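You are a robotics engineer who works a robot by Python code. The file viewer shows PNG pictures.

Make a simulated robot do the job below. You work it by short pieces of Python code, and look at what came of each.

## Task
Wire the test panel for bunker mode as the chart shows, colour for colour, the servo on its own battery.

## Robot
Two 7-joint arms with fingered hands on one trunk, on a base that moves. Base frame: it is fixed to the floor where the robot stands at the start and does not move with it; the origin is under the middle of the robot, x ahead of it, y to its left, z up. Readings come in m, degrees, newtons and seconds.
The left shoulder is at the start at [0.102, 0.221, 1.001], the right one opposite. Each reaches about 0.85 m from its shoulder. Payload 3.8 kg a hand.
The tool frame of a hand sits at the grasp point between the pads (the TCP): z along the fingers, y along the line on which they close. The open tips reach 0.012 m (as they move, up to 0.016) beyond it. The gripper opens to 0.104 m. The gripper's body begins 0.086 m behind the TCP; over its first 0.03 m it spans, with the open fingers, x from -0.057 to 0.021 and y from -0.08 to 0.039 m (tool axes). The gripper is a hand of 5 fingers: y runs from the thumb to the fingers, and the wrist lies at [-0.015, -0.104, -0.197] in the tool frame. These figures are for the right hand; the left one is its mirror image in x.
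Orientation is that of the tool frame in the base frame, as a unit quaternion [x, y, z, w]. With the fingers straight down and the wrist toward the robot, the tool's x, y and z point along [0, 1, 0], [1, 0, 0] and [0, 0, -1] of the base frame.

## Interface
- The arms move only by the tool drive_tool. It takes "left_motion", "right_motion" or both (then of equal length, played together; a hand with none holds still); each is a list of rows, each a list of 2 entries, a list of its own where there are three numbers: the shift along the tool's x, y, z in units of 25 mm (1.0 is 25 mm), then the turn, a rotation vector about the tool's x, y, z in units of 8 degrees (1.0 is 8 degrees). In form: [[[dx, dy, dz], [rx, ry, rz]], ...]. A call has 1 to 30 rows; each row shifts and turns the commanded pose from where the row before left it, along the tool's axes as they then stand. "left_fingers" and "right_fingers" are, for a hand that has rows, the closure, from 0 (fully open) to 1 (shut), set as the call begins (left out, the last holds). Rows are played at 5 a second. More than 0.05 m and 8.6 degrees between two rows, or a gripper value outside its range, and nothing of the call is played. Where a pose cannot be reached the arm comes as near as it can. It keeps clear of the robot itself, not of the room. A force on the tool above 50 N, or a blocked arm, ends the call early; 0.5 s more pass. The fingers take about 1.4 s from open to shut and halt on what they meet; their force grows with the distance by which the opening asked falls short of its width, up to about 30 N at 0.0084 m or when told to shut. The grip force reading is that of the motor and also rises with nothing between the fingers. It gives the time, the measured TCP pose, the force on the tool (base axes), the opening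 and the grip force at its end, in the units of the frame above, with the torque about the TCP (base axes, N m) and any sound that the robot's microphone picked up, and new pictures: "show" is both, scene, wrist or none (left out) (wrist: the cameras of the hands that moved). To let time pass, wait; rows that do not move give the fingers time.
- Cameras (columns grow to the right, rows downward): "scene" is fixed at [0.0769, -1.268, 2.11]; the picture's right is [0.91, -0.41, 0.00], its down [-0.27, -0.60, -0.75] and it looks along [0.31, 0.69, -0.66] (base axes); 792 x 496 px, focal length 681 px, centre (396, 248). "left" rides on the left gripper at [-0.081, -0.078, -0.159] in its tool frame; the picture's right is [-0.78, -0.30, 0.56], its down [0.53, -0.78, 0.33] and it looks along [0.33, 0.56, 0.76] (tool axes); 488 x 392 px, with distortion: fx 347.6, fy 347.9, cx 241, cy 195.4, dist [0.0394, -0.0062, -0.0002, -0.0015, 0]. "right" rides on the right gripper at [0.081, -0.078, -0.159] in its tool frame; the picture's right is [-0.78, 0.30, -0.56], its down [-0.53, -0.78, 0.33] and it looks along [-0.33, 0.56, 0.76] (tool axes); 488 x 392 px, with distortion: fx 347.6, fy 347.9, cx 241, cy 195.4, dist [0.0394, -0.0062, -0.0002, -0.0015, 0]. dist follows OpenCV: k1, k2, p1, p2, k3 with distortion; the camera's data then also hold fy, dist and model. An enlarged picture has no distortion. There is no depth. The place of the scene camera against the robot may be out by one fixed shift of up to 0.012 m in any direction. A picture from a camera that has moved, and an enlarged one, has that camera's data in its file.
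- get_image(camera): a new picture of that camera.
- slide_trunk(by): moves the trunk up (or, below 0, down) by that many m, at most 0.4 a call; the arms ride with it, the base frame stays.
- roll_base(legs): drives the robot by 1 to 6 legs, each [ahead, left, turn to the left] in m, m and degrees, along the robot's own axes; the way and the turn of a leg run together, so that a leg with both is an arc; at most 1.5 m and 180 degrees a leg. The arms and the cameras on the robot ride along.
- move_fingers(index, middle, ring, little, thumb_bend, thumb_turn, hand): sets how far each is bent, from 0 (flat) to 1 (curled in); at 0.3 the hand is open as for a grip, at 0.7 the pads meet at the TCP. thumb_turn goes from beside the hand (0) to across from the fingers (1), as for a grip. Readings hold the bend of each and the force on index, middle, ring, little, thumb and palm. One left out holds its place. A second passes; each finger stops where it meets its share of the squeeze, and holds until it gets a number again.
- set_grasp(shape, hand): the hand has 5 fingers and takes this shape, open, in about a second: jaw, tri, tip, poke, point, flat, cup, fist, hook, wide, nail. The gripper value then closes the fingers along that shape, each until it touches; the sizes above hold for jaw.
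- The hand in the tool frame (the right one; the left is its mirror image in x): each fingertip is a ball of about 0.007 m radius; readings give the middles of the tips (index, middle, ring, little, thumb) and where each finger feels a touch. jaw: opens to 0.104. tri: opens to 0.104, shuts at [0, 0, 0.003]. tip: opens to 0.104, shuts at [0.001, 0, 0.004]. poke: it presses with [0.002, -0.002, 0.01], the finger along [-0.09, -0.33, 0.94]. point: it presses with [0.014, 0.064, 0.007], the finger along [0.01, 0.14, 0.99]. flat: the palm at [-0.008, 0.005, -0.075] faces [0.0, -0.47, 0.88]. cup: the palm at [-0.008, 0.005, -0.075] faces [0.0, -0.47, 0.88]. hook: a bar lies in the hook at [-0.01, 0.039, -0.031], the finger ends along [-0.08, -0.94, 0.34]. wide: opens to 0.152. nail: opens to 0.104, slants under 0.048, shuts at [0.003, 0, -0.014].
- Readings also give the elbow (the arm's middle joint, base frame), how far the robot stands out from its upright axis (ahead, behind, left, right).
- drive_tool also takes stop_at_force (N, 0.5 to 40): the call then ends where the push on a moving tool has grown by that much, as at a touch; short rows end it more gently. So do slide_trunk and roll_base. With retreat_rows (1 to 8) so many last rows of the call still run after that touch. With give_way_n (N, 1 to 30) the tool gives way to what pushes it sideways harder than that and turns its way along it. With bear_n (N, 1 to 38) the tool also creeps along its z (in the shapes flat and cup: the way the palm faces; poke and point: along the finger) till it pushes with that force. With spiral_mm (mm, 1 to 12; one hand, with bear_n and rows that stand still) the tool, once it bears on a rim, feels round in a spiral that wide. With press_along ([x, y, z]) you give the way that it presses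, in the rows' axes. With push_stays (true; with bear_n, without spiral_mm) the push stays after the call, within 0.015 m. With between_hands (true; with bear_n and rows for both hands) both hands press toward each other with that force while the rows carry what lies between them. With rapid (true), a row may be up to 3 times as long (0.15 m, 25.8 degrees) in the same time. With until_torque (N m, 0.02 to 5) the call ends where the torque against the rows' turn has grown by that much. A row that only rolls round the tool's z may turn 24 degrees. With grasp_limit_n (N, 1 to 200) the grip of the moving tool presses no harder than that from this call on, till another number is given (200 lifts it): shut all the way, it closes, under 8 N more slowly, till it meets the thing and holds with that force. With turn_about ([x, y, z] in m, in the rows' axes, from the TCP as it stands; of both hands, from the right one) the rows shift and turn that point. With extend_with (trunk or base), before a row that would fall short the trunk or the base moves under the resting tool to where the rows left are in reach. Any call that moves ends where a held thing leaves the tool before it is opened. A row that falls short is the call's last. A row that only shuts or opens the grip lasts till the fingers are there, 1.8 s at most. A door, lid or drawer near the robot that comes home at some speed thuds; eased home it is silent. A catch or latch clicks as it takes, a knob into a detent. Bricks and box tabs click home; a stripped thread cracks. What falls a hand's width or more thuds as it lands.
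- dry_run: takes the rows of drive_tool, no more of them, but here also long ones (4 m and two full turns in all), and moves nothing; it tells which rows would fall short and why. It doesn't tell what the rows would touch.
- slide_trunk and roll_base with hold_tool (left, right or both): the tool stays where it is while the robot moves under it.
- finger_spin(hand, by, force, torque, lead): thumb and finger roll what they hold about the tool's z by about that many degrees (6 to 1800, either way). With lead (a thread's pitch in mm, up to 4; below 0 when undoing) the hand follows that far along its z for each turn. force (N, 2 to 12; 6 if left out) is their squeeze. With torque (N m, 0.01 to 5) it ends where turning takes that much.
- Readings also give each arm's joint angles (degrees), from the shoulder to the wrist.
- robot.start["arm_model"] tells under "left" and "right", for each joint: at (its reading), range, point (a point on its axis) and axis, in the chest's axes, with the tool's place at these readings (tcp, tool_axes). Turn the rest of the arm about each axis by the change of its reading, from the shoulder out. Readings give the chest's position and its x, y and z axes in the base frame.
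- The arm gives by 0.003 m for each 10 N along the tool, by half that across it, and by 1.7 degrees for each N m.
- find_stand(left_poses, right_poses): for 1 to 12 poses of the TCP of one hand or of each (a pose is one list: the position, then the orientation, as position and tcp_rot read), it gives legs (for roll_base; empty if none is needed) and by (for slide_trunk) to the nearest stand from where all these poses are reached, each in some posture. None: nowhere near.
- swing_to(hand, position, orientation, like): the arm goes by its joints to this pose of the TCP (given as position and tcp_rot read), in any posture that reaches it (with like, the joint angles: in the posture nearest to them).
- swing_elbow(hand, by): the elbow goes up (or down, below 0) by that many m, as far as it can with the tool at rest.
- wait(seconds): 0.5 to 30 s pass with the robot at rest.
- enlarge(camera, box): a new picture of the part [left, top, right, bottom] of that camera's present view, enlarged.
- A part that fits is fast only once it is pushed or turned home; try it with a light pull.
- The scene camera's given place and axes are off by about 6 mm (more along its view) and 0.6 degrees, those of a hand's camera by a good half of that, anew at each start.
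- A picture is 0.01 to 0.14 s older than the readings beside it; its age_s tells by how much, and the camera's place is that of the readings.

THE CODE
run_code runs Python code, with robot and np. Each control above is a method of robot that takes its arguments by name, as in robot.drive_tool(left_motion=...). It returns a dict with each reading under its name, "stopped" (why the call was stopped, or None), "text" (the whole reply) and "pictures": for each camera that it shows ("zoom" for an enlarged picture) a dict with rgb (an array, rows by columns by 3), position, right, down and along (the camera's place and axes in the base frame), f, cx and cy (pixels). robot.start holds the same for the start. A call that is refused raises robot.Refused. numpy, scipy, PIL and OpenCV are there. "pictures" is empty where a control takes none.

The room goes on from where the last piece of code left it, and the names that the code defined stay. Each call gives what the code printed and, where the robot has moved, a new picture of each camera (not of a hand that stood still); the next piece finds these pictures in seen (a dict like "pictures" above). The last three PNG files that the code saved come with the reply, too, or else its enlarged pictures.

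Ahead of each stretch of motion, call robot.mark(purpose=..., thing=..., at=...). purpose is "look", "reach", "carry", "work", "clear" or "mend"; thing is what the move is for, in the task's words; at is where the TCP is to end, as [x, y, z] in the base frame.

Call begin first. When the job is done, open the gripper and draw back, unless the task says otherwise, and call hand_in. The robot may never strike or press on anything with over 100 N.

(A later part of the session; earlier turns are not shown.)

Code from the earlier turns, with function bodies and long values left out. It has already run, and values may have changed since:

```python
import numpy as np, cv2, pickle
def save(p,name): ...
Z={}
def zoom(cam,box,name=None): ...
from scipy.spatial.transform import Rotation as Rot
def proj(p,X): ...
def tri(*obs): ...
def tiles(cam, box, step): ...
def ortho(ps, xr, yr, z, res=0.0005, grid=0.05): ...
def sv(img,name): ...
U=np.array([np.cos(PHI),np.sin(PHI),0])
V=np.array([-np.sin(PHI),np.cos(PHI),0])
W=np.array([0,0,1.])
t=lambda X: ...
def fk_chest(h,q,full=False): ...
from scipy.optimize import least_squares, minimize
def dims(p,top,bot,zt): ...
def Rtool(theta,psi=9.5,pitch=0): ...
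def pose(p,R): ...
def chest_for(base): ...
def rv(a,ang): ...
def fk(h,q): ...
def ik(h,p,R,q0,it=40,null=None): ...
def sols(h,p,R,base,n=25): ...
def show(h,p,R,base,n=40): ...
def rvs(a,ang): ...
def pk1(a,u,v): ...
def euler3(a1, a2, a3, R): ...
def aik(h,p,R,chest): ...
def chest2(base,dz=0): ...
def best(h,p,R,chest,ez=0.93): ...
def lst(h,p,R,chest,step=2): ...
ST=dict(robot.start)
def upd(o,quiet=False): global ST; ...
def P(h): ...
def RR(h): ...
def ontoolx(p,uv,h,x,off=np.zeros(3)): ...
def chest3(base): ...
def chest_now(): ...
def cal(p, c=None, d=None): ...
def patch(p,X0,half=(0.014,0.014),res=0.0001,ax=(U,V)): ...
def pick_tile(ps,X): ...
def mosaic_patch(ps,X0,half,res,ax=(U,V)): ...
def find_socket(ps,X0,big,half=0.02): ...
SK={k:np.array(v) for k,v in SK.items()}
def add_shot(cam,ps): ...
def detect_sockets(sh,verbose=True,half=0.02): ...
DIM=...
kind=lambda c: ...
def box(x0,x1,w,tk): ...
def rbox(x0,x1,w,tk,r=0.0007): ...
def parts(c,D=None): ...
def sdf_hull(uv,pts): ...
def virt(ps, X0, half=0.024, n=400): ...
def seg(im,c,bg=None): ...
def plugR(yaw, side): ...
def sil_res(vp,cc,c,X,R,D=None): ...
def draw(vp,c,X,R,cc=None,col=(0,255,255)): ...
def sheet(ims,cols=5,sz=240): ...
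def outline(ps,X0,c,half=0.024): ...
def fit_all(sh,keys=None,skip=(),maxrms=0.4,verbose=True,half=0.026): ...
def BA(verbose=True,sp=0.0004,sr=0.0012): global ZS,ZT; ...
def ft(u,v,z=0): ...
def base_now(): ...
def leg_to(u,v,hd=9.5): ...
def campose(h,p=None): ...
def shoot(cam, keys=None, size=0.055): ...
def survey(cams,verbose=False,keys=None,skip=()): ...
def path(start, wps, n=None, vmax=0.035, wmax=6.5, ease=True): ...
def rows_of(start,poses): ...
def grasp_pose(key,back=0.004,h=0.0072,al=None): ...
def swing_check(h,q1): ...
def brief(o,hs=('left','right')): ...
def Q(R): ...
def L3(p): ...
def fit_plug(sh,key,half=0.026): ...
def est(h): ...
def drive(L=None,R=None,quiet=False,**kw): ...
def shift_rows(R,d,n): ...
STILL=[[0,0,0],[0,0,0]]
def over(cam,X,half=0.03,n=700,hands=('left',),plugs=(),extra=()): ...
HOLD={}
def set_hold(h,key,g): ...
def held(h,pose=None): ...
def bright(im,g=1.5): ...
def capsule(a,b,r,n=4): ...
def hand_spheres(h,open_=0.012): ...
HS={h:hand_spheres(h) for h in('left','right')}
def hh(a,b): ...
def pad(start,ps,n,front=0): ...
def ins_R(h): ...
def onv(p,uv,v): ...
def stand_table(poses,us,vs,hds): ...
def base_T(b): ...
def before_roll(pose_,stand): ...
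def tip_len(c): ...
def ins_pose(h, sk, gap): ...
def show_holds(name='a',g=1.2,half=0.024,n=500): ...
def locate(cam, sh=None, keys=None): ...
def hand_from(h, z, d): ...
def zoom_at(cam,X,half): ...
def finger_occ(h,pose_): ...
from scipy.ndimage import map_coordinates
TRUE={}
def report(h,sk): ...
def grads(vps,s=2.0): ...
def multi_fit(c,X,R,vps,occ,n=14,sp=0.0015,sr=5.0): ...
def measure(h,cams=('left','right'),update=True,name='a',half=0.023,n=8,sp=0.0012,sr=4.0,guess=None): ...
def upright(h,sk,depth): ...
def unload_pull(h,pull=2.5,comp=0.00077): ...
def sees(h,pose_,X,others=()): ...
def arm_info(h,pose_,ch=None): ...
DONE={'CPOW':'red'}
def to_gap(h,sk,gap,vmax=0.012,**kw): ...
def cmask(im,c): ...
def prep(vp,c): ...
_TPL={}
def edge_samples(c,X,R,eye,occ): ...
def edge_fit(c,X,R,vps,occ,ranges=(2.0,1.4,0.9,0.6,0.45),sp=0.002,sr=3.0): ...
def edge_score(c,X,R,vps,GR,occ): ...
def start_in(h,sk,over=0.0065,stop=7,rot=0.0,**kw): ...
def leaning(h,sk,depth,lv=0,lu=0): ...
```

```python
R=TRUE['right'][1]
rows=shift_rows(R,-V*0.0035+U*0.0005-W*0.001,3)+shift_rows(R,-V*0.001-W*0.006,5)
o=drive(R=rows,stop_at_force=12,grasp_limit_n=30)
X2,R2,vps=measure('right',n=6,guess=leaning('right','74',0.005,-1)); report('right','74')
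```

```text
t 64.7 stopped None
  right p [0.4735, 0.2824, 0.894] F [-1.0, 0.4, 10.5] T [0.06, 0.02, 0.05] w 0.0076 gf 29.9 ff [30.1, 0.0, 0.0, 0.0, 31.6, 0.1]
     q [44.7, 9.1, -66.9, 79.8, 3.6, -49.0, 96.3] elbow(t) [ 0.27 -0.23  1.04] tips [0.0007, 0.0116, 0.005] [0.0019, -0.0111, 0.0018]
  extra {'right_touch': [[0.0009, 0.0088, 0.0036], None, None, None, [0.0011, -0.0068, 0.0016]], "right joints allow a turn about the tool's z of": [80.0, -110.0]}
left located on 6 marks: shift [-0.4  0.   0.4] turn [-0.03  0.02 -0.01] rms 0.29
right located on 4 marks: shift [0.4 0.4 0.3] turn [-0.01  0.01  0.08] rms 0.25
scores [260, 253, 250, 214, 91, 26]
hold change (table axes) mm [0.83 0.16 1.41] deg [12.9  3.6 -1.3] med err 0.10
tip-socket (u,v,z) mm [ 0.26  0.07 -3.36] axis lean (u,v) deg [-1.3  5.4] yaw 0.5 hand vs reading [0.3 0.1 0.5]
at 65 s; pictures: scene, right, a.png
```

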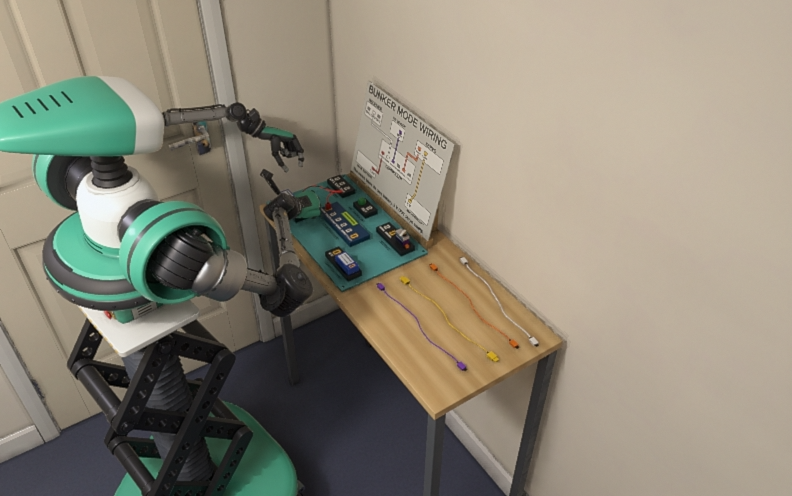

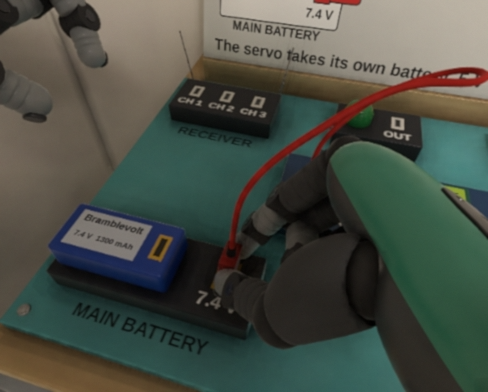

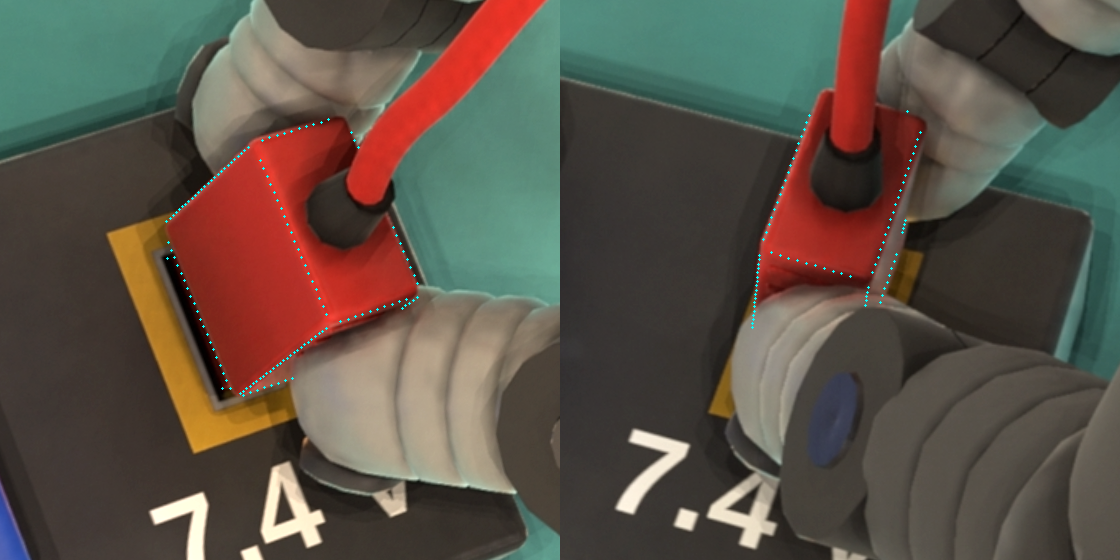

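```python
R=TRUE['right'][1]
rows=shift_rows(R,V*0.0018-W*0.002,2)+shift_rows(R,-W*0.009,8)
o=drive(R=rows,stop_at_force=12)
X2,R2,vps=measure('right',n=6,guess=leaning('right','74',0.0078,0)); report('right','74')
```

```text
t 67.0 stopped None
  right p [0.4729, 0.2832, 0.8874] F [-1.8, -3.0, 18.3] T [0.09, -0.09, 0.06] w 0.0077 gf 29.7 ff [30.7, 0.1, 0.0, 0.0, 32.8, 0.0]
     q [44.0, 8.4, -66.9, 78.4, 2.3, -47.7, 96.8] elbow(t) [ 0.26 -0.23  1.04] tips [0.0003, 0.0122, 0.0047] [0.0027, -0.0101, 0.0024]
  extra {'right_touch': [[0.0008, 0.0099, 0.0042], None, None, None, [0.0035, -0.0057, 0.0023]], "right joints allow a turn about the tool's z of": [80.0, -110.0], 'heard': 'snap'}
left located on 7 marks: shift [ 0.8 -0.2  1.2] turn [-0.06  0.11 -0.11] rms 0.33
right located on 4 marks: shift [ 0.1  1.6 -0.7] turn [0.02 0.07 0.05] rms 0.2
scores [230, 228, 228, 212, 211, 210]
hold change (table axes) mm [1.06 0.09 1.72] deg [-5.   0.4  0.6] med err 0.08
tip-socket (u,v,z) mm [ 0.27  0.1  -8.1 ] axis lean (u,v) deg [-1.5  0.7] yaw 1.1 hand vs reading [-0.2  1.2 -0.2]
at 67 s; pictures: scene, right, a.png
```

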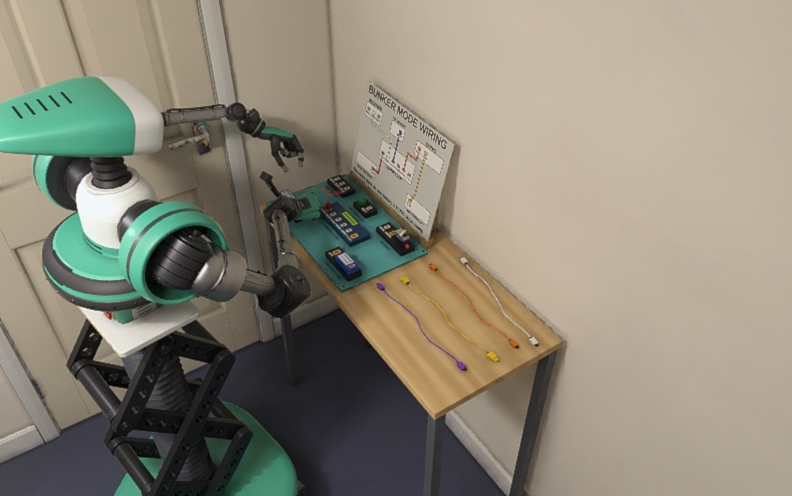

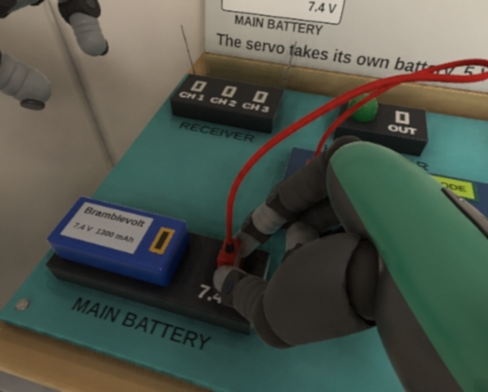

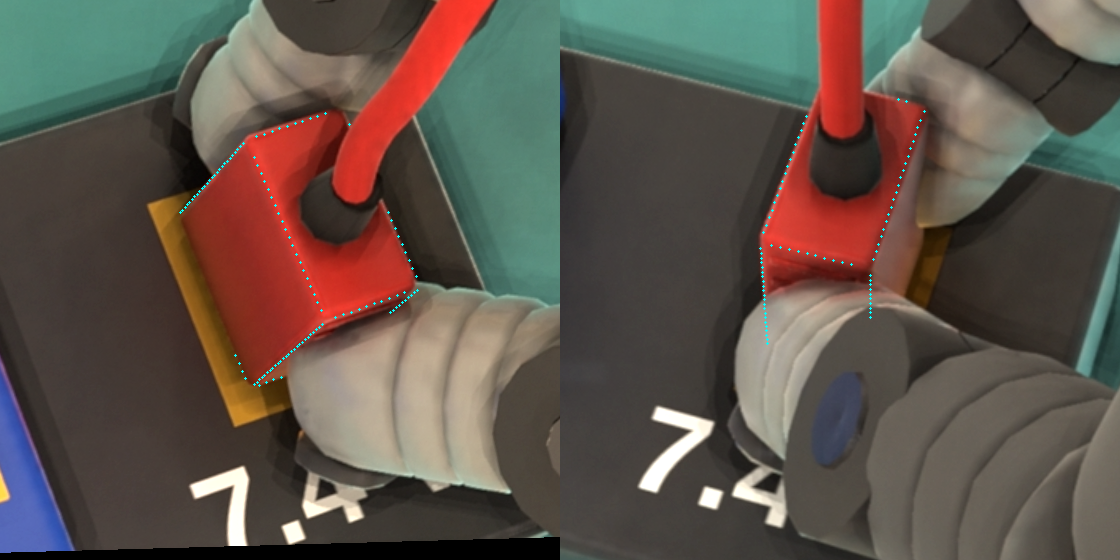

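```python
def unload_pull(h,pull=2.5,comp=0.00077):
    F=np.array(ST[h+'_ft_force']); d=np.array([F[0]*0.0002,F[1]*0.0002,(F[2]+pull)*comp])
    n=max(2,int(np.ceil(np.linalg.norm(d)/0.003))); rows=shift_rows(TRUE[h][1],d,n)+[STILL]*2
    return drive(**{h[0].upper():rows})
o=unload_pull('right')
X2,R2,vps=measure('right',n=3,guess=upright('right','74',0.008),sp=0.0005,sr=1); report('right','74')
zoom('scene',[260,160,400,260],'s')
save(robot.get_image(camera='left')['pictures']['left'],'l.png')
```

```text
t 68.7 stopped None
  right p [0.4743, 0.2835, 0.8893] F [-3.0, 0.8, -2.0] T [0.03, -0.03, 0.03] w 0.0072 gf 29.7 ff [26.9, 0.1, 0.0, 0.1, 29.2, 0.0]
     q [45.1, 9.0, -67.7, 79.4, 3.9, -49.1, 96.5] elbow(t) [ 0.27 -0.23  1.05] tips [0.0002, 0.0129, 0.0052] [0.0033, -0.0112, 0.0018]
  extra {'left_mean force': [-0.09, -0.1, -0.12], 'right_mean force': [-2.93, 1.8, -2.42], 'right_touch': [[0.001, 0.0097, 0.0036], None, None, None, [0.0032, -0.0057, 0.0019]], "right joints allow a turn about the tool's z of": [80.0, -120.0]}
left located on 8 marks: shift [-1.   0.8 -0.6] turn [-0.    0.04 -0.02] rms 0.73
right located on 4 marks: shift [ 0.1  0.8 -0.9] turn [0.04 0.03 0.11] rms 0.21
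scores [225, 221, 220]
hold change (table axes) mm [-0.53  0.12 -1.77] deg [ 0.3 -0.  -1.6] med err 0.07
tip-socket (u,v,z) mm [ 0.11 -0.25 -7.86] axis lean (u,v) deg [-2.   0.2] yaw -0.4 hand vs reading [-0.5  0.5 -0.3]
at 69 s; pictures: scene, a.png, s.png, l.png
```

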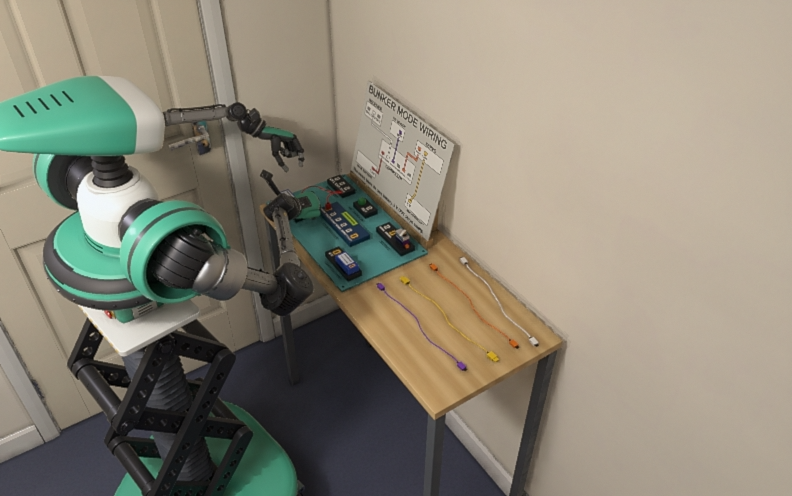

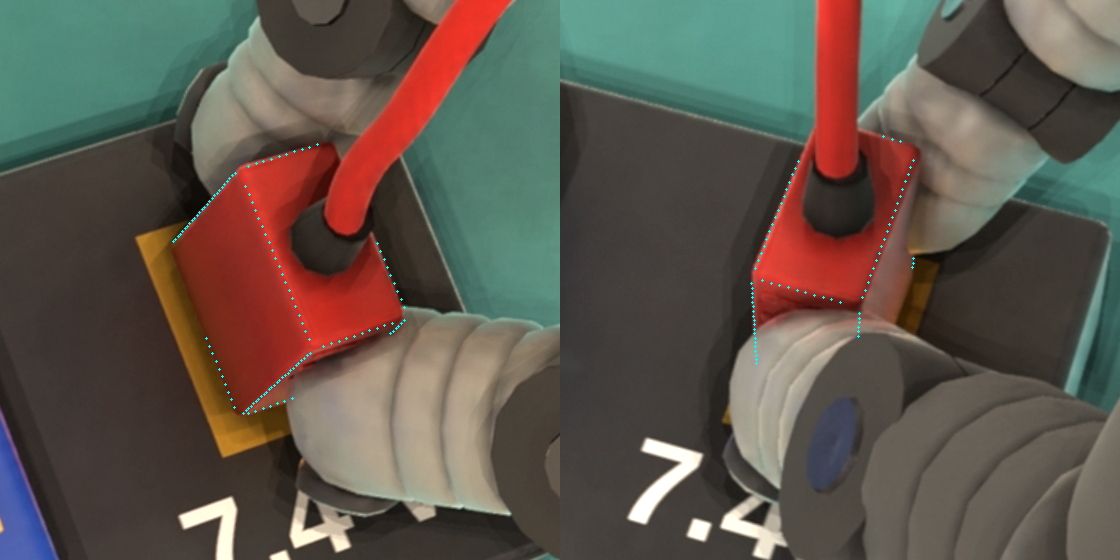

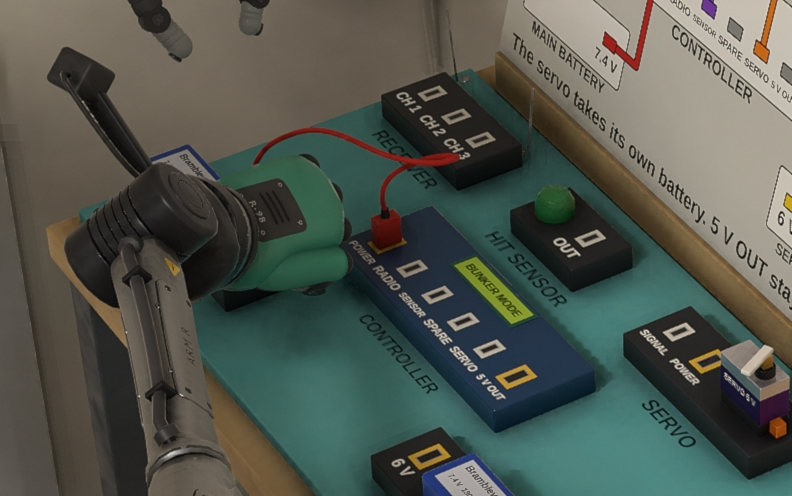

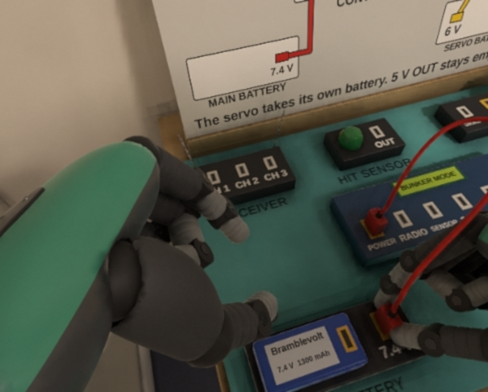

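```python
from scipy.ndimage import distance_transform_edt
def views(X,half=0.13,cams=('scene','left','right')):
    out=[]
    for cam in cams:
        if cam=='scene': z=zoom_at(cam,X,half)
        else:
            z=robot.enlarge(camera=cam,box=[0,0,488,392])['pictures']['zoom']; z['cam']=cam
        if z is not None: out.append(cal(z))
    return out
def cable_fit(c,A,B,init,vs,N=22,Lc=0.305,name='cab'):
    DT=[]
    for v in vs:
        hsv=cv2.cvtColor(v['rgb'].astype(np.uint8),cv2.COLOR_RGB2HSV_FULL).astype(float); H=hsv[...,0]*360/256; S=hsv[...,1]/255; Vv=hsv[...,2]
        m={'red':((H<12)|(H>345))&(S>0.5)&(Vv>50),'purple':(H>255)&(H<320)&(S>0.25)&(Vv>35),'yellow':(H>42)&(H<58)&(S>0.65)&(Vv>60),'orange':(H>14)&(H<30)&(S>0.7)&(Vv>60),'white':(S<0.25)&(Vv>120)}[c]
        DT.append(distance_transform_edt(~m))
    I=np.array([A,A+W*0.02]+list(init)+[B+W*0.02,B]); s=np.r_[0,np.cumsum(np.linalg.norm(np.diff(I,axis=0),axis=1))]
    P0=np.array([np.interp(np.linspace(0,s[-1],N),s,I[:,k]) for k in range(3)]).T
    def f(x,sc):
        Pp=np.vstack([A-W*Lc/(N-1),A,x.reshape(-1,3),B,B-W*Lc/(N-1)]); ln=np.linalg.norm(np.diff(Pp[1:-1],axis=0),axis=1)
        r=[(ln-ln.mean())/0.0005,[(ln.sum()-Lc)/0.012],np.diff(Pp,2,axis=0).ravel()/0.004]
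        for v,d in zip(vs,DT):
            uv=proj(v,Pp[2:-2]); z=(Pp[2:-2]-v['position'])@v['along']; h,w=d.shape; ins=(uv[:,0]>0)&(uv[:,0]<w)&(uv[:,1]>0)&(uv[:,1]<h)&(z>0.02)
            e=map_coordinates(d,[uv[:,1]-.5,uv[:,0]-.5],order=1,mode='nearest')*z/v['f']; e=np.where(ins,e,0.002)
            r.append(np.sqrt(np.log1p((e/sc)**2))*sc/0.0015)
        return np.concatenate(r)
    x=P0[1:-1].ravel()
    for sc in (0.008,0.003,0.0015): x=least_squares(f,x,args=(sc,),x_scale=0.002,max_nfev=60).x
    Pp=np.vstack([A,x.reshape(-1,3),B]); ims=[]
    for v in vs:
        im=v['rgb'].astype(np.uint8).copy()
        for a in proj(v,Pp): cv2.circle(im,(int(a[0]),int(a[1])),2,(0,255,255),-1)
        ims.append(cv2.resize(im,(int(im.shape[1]*392/im.shape[0]),392)))
    sv(np.hstack(ims),name); return Pp
vs=views(SK['CPOW']+W*0.05)
tip_,e=tri((cal(Z['s'],'scene'),(458,158)),(vs[2],(492,72))); print(t(tip_),e)
cab=cable_fit('red',SK['CPOW']+W*0.025,SK['74']+W*0.025,[tip_+U*0.01-W*0.02,tip_,tip_-U*0.03],vs)
print(np.array([t(p) for p in cab]).round(3), np.linalg.norm(np.diff(cab,axis=0),axis=1).sum())
p,R=TRUE['right']; C=p+HS['right'][0]@R.T; print((np.linalg.norm(cab[:,None]-C[None],axis=2)-HS['right'][1]).min(1).round(3))
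```

```text
[0.6014 0.1032 0.9755] [0.002, 0.002]
[[0.589 0.174 0.902]
 [0.59  0.172 0.916]
 [0.593 0.167 0.929]
 [0.599 0.159 0.939]
 [0.605 0.149 0.948]
 [0.609 0.138 0.956]
 [0.609 0.126 0.964]
 [0.604 0.116 0.972]
 [0.592 0.11  0.978]
 [0.578 0.11  0.983]
 [0.566 0.117 0.986]
 [0.557 0.128 0.989]
 [0.55  0.141 0.989]
 [0.545 0.154 0.987]
 [0.54  0.166 0.982]
 [0.535 0.178 0.975]
 [0.53  0.189 0.967]
 [0.526 0.197 0.956]
 [0.522 0.204 0.944]
 [0.519 0.207 0.93 ]
 [0.516 0.208 0.916]
 [0.513 0.208 0.902]] 0.3020939503584684
[0.038 0.038 0.044 0.051 0.059 0.064 0.068 0.066 0.059 0.049 0.039 0.031 0.02  0.012 0.007 0.01  0.017 0.022 0.025 0.026 0.019 0.011]
at 69 s; pictures: cab.png
```

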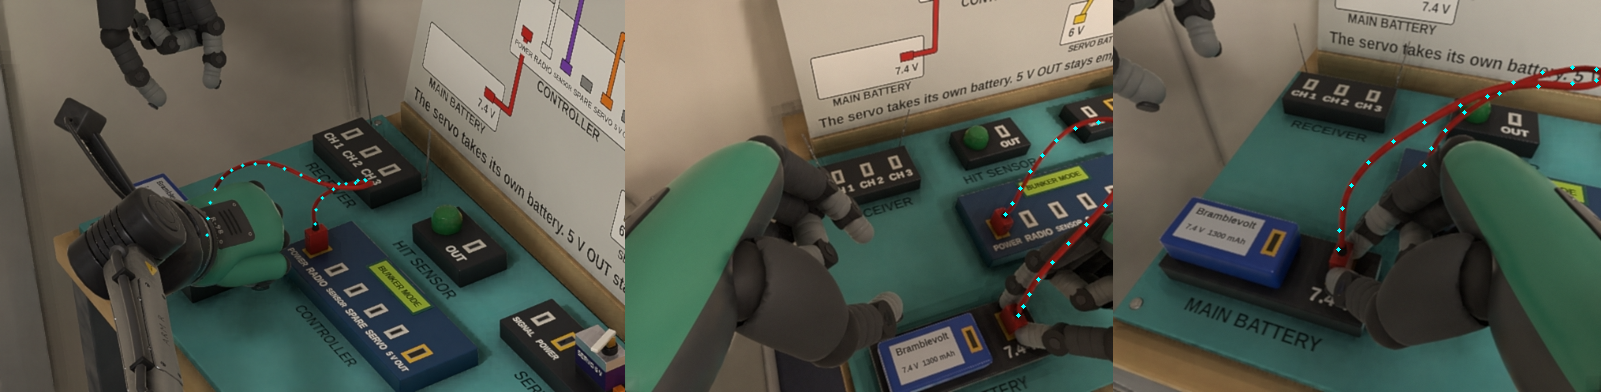

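```python
DONE['74']='red'; del HOLD['right']
zoom('scene',[300,0,360,150],'k1'); zoom('left',[90,0,200,140],'k2')
def pick_poses(c,al=None):
    return [('left',*grasp_pose((c,'n'),al=al)),('right',*grasp_pose((c,'f'),al=al))]
poses=pick_poses('white')
res=stand_table(poses,[0.15,0.17,0.19,0.21],[-0.42,-0.39,-0.36],[-14,-7,0])
for r in sorted(res,key=lambda r:-r[0])[:14]: print('m %.0f u %.2f v %.2f hd %d elbow v %.2f q4 %.0f'%r[:6],r[6])
```

```text
m 28 u 0.17 v -0.36 hd 0 elbow v -0.15 q4 49 [28. 28.]
m 26 u 0.19 v -0.36 hd 0 elbow v -0.13 q4 57 [31. 26.]
m 24 u 0.19 v -0.39 hd 0 elbow v -0.13 q4 54 [35. 24.]
m 24 u 0.21 v -0.36 hd 0 elbow v -0.11 q4 64 [32. 24.]
m 24 u 0.21 v -0.36 hd -7 elbow v -0.09 q4 56 [31. 24.]
m 24 u 0.21 v -0.39 hd 0 elbow v -0.11 q4 61 [33. 24.]
m 23 u 0.17 v -0.39 hd 0 elbow v -0.15 q4 45 [33. 23.]
m 22 u 0.15 v -0.36 hd 0 elbow v -0.17 q4 37 [22. 25.]
m 22 u 0.19 v -0.36 hd -7 elbow v -0.11 q4 48 [32. 22.]
m 22 u 0.21 v -0.42 hd 0 elbow v -0.12 q4 55 [35. 22.]
m 21 u 0.19 v -0.42 hd 0 elbow v -0.13 q4 47 [37. 21.]
m 20 u 0.21 v -0.39 hd -7 elbow v -0.10 q4 51 [33. 20.]
m 17 u 0.15 v -0.39 hd 0 elbow v -0.17 q4 32 [29. 17.]
m 16 u 0.17 v -0.36 hd -7 elbow v -0.12 q4 36 [35. 16.]
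at 69 s; pictures: k1.png, k2.png
```

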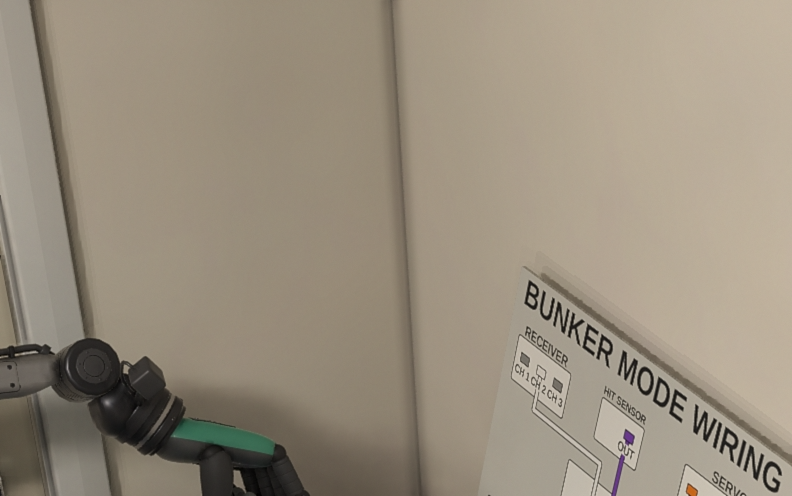

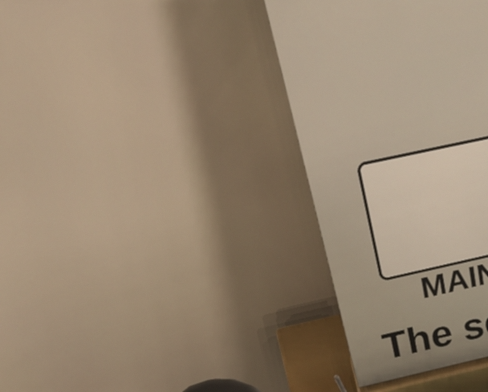

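```python
k1=cal(Z['k1'],'scene'); print([onv(k1,uv,0.565) for uv in((394,5),(404,200),(420,485))])
robot.mark(purpose='clear',thing='red plug in main battery 7.4 V',at=L3(ft(0.50,0.02,1.08)))
o=drive(R=[STILL]*2,right_fingers=0.72)
sL=est('left'); sR=est('right'); tp=t(sR[0]); print(tp)
standW=(0.175,-0.365,0)
carL=before_roll((ft(0.66,-0.20,1.09),Rtool(-20,6)),standW); carR=before_roll((ft(0.68,-0.53,1.06),Rtool(10,4)),standW); print(t(carL[0]),t(carR[0]))
R=sR[1]
pr=path(sR,[(ft(tp[0]+0.003,tp[1]+0.003,0.93),R),(ft(tp[0]+0.018,tp[1]+0.085,0.94),R)],vmax=0.02)
pl=path(sL,[(ft(0.55,0.31,1.14),Rtool(25))])
n=max(len(pl),len(pr)+1); PLp=pad(sL,pl,n); PRp=pad(sR,pr,n,n-len(pr)); print(n,[round(float(hh(a,b)),3) for a,b in zip(PLp,PRp)])
print(robot.dry_run(left_motion=rows_of(sL,PLp),right_motion=rows_of(sR,PRp))['text']); print(arm_info('left',PLp[-1]),arm_info('right',PRp[-1]))
```

```text
[array([0.8455, 0.565 , 1.3192]), array([0.8436, 0.565 , 1.1265]), array([0.8422, 0.565 , 0.7989])]
t 70.9 stopped None
  right p [0.4735, 0.2811, 0.8897] F [0.2, 0.0, 2.5] T [0.01, 0.05, -0.04] w 0.028 gf 0.0 ff [0.0, 0.0, 0.0, 0.1, 2.8, 0.1]
     q [45.1, 9.0, -67.6, 79.5, 4.1, -49.2, 96.4] elbow(t) [ 0.27 -0.23  1.05] tips [0.0, 0.0217, 0.0039] [0.0009, -0.021, 0.0025]
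  extra {'left_mean force': [0.11, -0.15, -0.16], 'right_mean force': [-0.12, 0.36, 1.11], 'right_touch': [None, None, None, None, [-0.0035, -0.0236, 0.0124]], "right joints allow a turn about the tool's z of": [80.0, -110.0]}
[0.5132 0.2007 0.8921]
[0.4493 0.2179 1.09  ] [ 0.5274 -0.1034  1.06  ]
10 [0.113, 0.125, 0.131, 0.136, 0.133, 0.121, 0.11, 0.097, 0.088, 0.084]
every row is in reach
left fingertips at the last pose, as now bent (base frame): [[0.515, 0.398, 1.136], [0.483, 0.422, 1.18], [0.477, 0.44, 1.179], [0.474, 0.452, 1.181], [0.469, 0.391, 1.137]]
right fingertips at the last pose, as now bent (base frame): [[0.5, 0.374, 0.939], [0.476, 0.332, 0.974], [0.477, 0.314, 0.97], [0.478, 0.301, 0.968], [0.456, 0.367, 0.937]]
(np.float64(59.00852928156699), np.float64(0.4465636363876632)) (np.float64(18.491637296651135), np.float64(-0.07480625762397457))
at 71 s; pictures: scene, right
```

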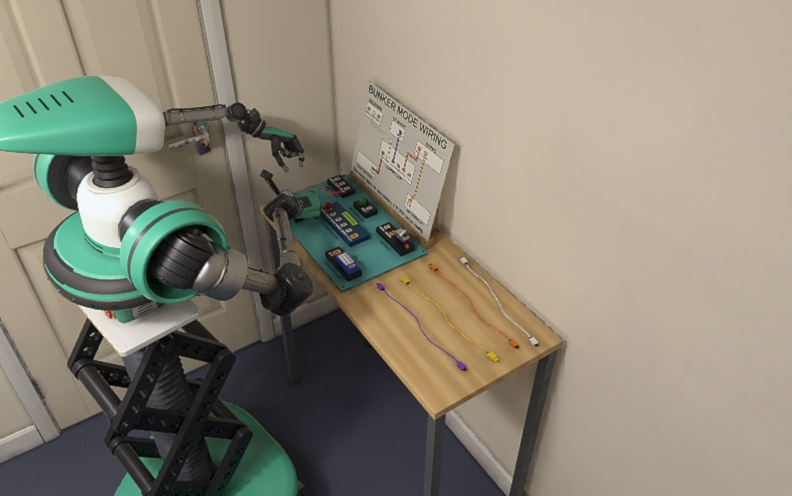

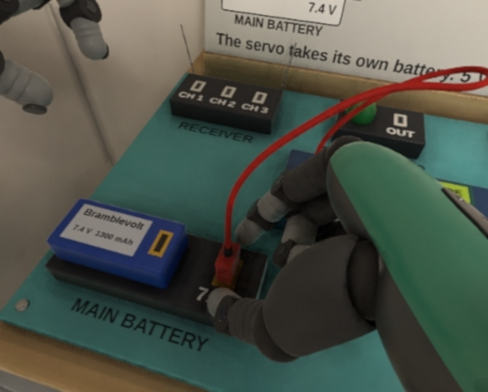

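```python
o=drive(L=rows_of(sL,PLp),R=rows_of(sR,PRp))
zoom('scene',[250,140,400,260],'s')
```

```text
t 73.4 stopped None
  left p [0.4934, 0.3967, 1.1398] F [0.6, 0.2, -0.1] T [-0.01, -0.02, 0.01] w 0.0327 gf 0.1 ff [0.0, 0.0, 0.0, 0.0, 0.0, 0.0]
     q [87.5, 56.2, -73.1, 79.0, 98.4, -60.6, 18.2] elbow(t) [0.13 0.44 1.25] tips [-0.0001, 0.0229, 0.0044] [0.0002, -0.0233, 0.0026]
  right p [0.4776, 0.369, 0.94] F [0.1, -0.9, -0.5] T [0.02, 0.01, -0.04] w 0.0283 gf 0.0 ff [0.0, 0.0, 0.0, 0.0, 0.1, 0.1]
     q [59.1, -5.9, -73.8, 60.6, 11.6, -48.6, 99.8] elbow(t) [ 0.29 -0.14  1.11] tips [-0.0003, 0.0223, 0.004] [-0.0001, -0.0224, 0.0028]
  extra {"left joints allow a turn about the tool's z of": [60.0, -110.0], "right joints allow a turn about the tool's z of": [40.0, -90.0]}
at 73 s; pictures: scene, right, left, s.png
```

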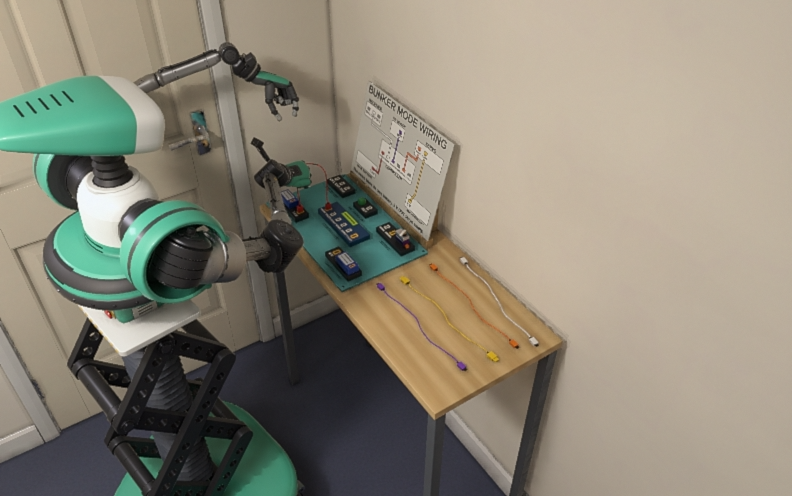

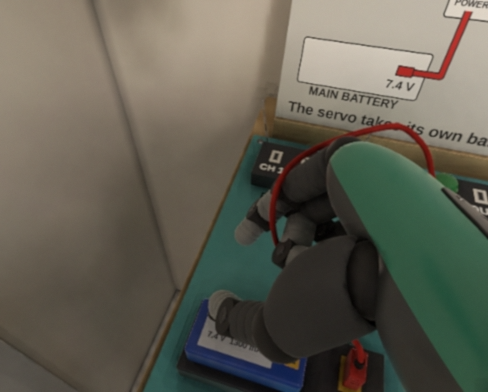

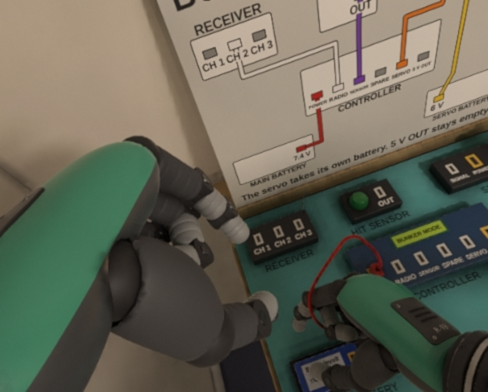

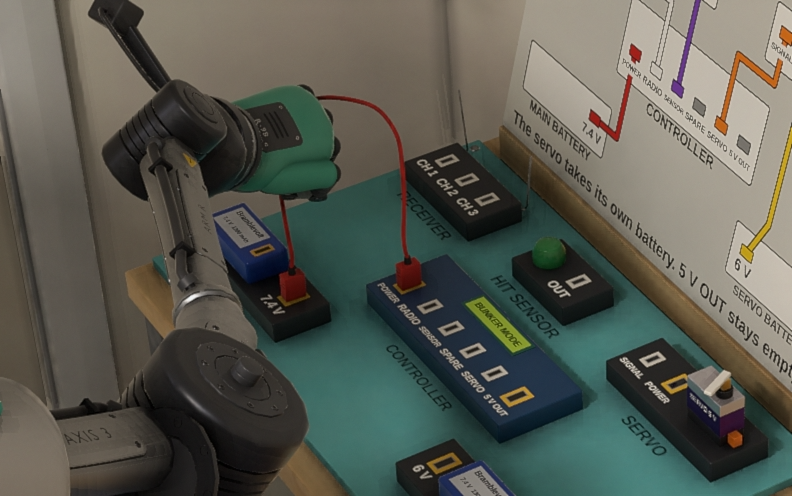

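```python
sR=est('right'); sL=est('left')
pr=path(sR,[(ft(0.52,0.25,0.99),Rtool(-28)),(ft(0.51,0.21,1.06),Rtool(-20))],vmax=0.02)
print([round(float(hh(sL,b)),3) for b in pr]); print(robot.dry_run(right_motion=rows_of(sR,pr))['text'])
o=drive(R=rows_of(sR,pr[:len(pr)*2//3]))
zoom('scene',[250,140,400,260],'s')
```

```text
[0.084, 0.083, 0.084, 0.081, 0.083, 0.084, 0.083, 0.074, 0.068, 0.066]
every row is in reach
right fingertips at the last pose, as now bent (base frame): [[0.489, 0.296, 1.056], [0.469, 0.267, 1.101], [0.469, 0.248, 1.104], [0.47, 0.236, 1.106], [0.446, 0.289, 1.057]]
t 75.1 stopped None
  right p [0.47, 0.3193, 1.0127] F [-0.1, -0.8, -1.6] T [0.04, 0.04, 0.0] w 0.0309 gf 0.1 ff [0.1, 0.0, 0.0, 0.1, 0.2, 0.1]
     q [72.0, 1.1, -76.2, 74.7, 31.7, -69.4, 93.3] elbow(t) [ 0.33 -0.18  1.16] tips [0.0008, 0.0213, 0.0041] [-0.0001, -0.0224, 0.0028]
  extra {"right joints allow a turn about the tool's z of": [50.0, -60.0]}
at 75 s; pictures: scene, right, s.png
```

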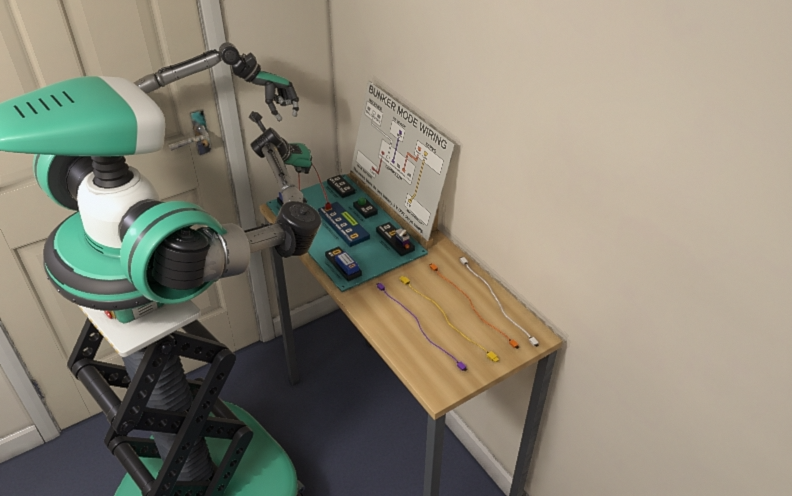

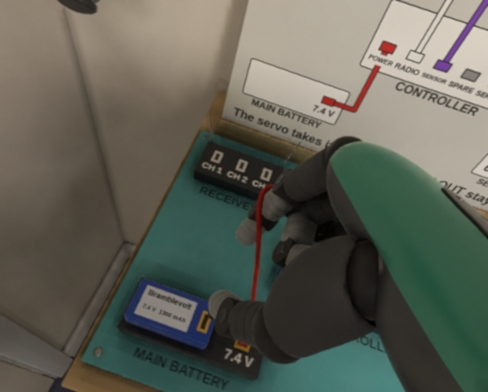

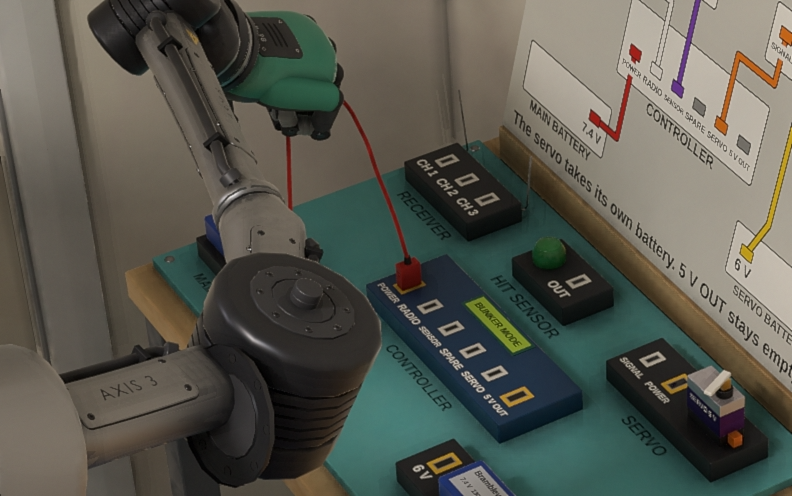

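```python
sR=est('right'); sL=est('left'); pip=np.array([0,0.037,-0.028]); Pw=sR[0]+sR[1]@pip; print(t(Pw))
def about(Pw,R): return (Pw-R@pip,R)
pr=path(sR,[about(Pw-W*0.012,Rtool(-17)),about(Pw-W*0.012-V*0.005,Rtool(8))],vmax=0.015,wmax=6)
print([round(float(hh(sL,b)),3) for b in pr],t(pr[-1][0])); print(robot.dry_run(right_motion=rows_of(sR,pr))['text']); print(arm_info('right',pr[-1]))
```

```text
[0.554  0.2247 1.0394]
[0.085, 0.076, 0.067, 0.061, 0.056, 0.053, 0.052, 0.053] [0.517  0.2158 0.9997]
every row is in reach
right fingertips at the last pose, as now bent (base frame): [[0.496, 0.301, 0.996], [0.472, 0.295, 1.048], [0.47, 0.28, 1.059], [0.471, 0.27, 1.066], [0.452, 0.293, 0.997]]
(np.float64(3.6618166633427904), np.float64(-0.0693695156008848))
at 75 s; pictures: scene
```

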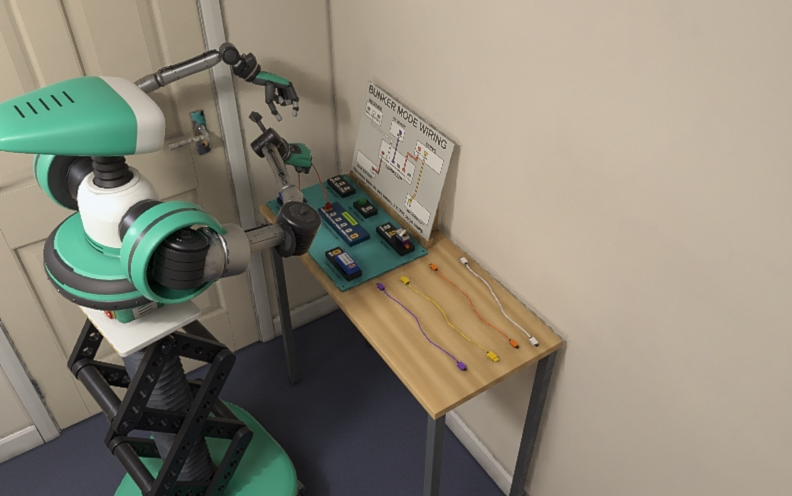

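```python
robot.mark(purpose='mend',thing='red cable looped over the right index finger',at=L3(pr[-1][0]))
o=drive(R=rows_of(sR,pr))
zoom('scene',[250,120,400,240],'s'); save(robot.get_image(camera='left')['pictures']['left'],'l.png')
```

```text
t 77.2 stopped None
  right p [0.4748, 0.2975, 0.9994] F [0.1, -0.6, -0.6] T [-0.04, 0.0, -0.02] w 0.0279 gf 0.1 ff [0.0, 0.0, 0.0, 0.1, 0.0, 0.0]
     q [84.7, -19.5, -89.8, 44.5, 45.2, -84.2, 74.6] elbow(t) [ 0.3  -0.08  1.22] tips [0.0008, 0.0213, 0.0041] [-0.0001, -0.0224, 0.0028]
  extra {"right joints allow a turn about the tool's z of": [0.0, -90.0]}
at 77 s; pictures: scene, right, s.png, l.png
```

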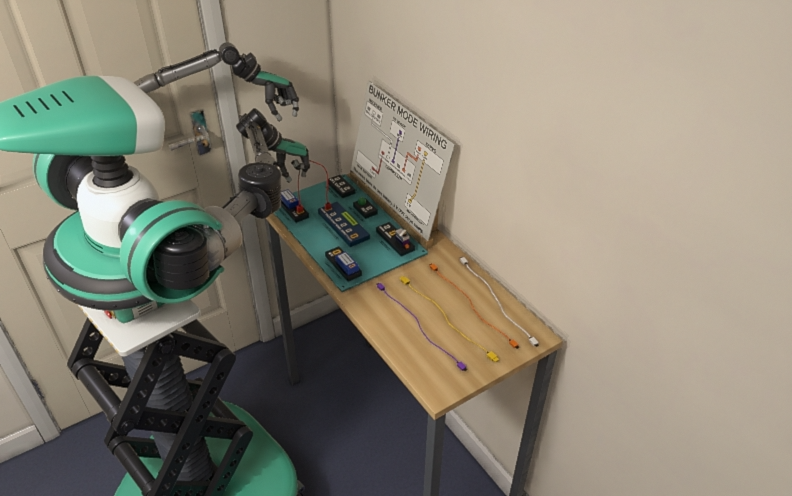

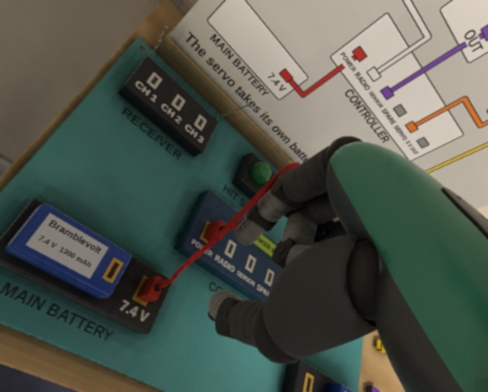

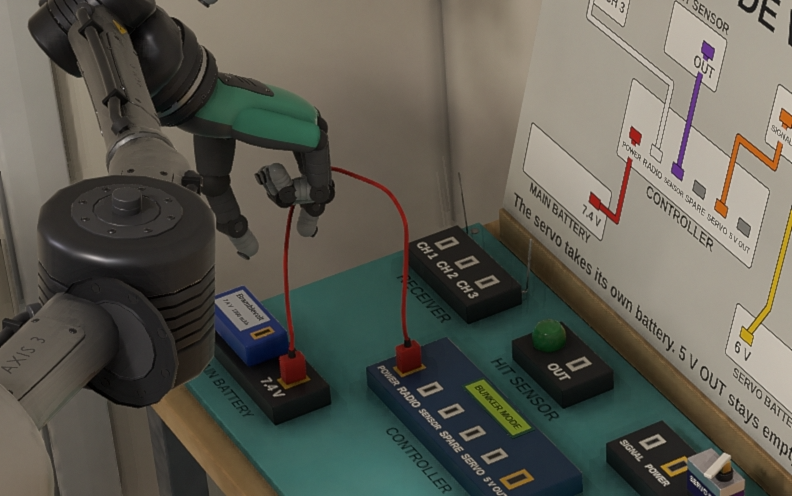

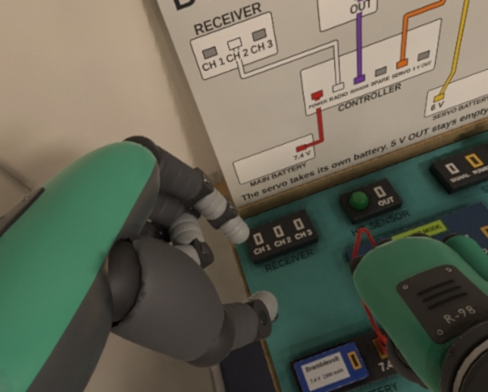

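```python
sR=est('right'); sL=est('left')
carR=(ft(0.52,-0.10,1.08),carR[1])
pr=path(sR,[(ft(0.512,0.19,1.065),Rtool(6)),(ft(0.51,0.12,1.08),Rtool(6,12)),carR],vmax=0.035)
pl=path(sL,[carL]); n=len(pr)+2; PLp=pad(sL,pl,n,n-len(pl)); PRp=pad(sR,pr,n)
print([round(float(hh(a,b)),3) for a,b in zip(PLp,PRp)]); d=robot.dry_run(left_motion=rows_of(sL,PLp),right_motion=rows_of(sR,PRp))['text']; print(d)
if d.startswith('every') and min(hh(a,b) for a,b in zip(PLp,PRp))>0.03:
    robot.mark(purpose='reach',thing='white lead',at=L3(grasp_pose(('white','n'))[0]))
    o=drive(L=rows_of(sL,PLp),R=rows_of(sR,PRp),left_fingers=0.73,right_fingers=0.73)
    zoom('scene',[250,120,400,240],'s')
```

```text
[0.051, 0.052, 0.047, 0.059, 0.069, 0.087, 0.103, 0.105, 0.099, 0.094, 0.09, 0.085, 0.072, 0.052, 0.037, 0.033]
every row is in reach
left fingertips at the last pose, as now bent (base frame): [[0.429, 0.295, 1.086], [0.406, 0.278, 1.138], [0.399, 0.29, 1.15], [0.396, 0.297, 1.16], [0.385, 0.282, 1.087]]
right fingertips at the last pose, as now bent (base frame): [[0.55, -0.008, 1.075], [0.526, -0.015, 1.127], [0.526, -0.03, 1.138], [0.527, -0.039, 1.146], [0.507, -0.019, 1.076]]
t 80.9 stopped None
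  left p [0.4069, 0.2885, 1.0903] F [0.4, -0.3, 0.1] T [0.01, -0.02, 0.0] w 0.0283 gf 0.1 ff [0.1, 0.1, 0.1, 0.0, 0.1, 0.0]
     q [96.9, 48.3, -90.0, 118.0, 52.7, -91.6, 58.6] elbow(t) [0.16 0.42 1.27] tips [0.0, 0.0206, 0.0038] [-0.0003, -0.0219, 0.0025]
  right p [0.53, -0.0141, 1.0787] F [0.6, -0.1, -0.4] T [-0.02, 0.01, 0.0] w 0.0268 gf 0.2 ff [0.0, 0.0, 0.0, 0.0, 0.0, 0.0]
     q [91.8, 47.6, -85.5, 114.1, 52.9, -89.6, 67.0] elbow(t) [ 0.31 -0.4   1.25] tips [-0.0001, 0.0218, 0.0049] [-0.0003, -0.0219, 0.0033]
  extra {"left joints allow a turn about the tool's z of": [210.0, -130.0], "right joints allow a turn about the tool's z of": [130.0, -210.0]}
at 81 s; pictures: scene, right, left, s.png
```

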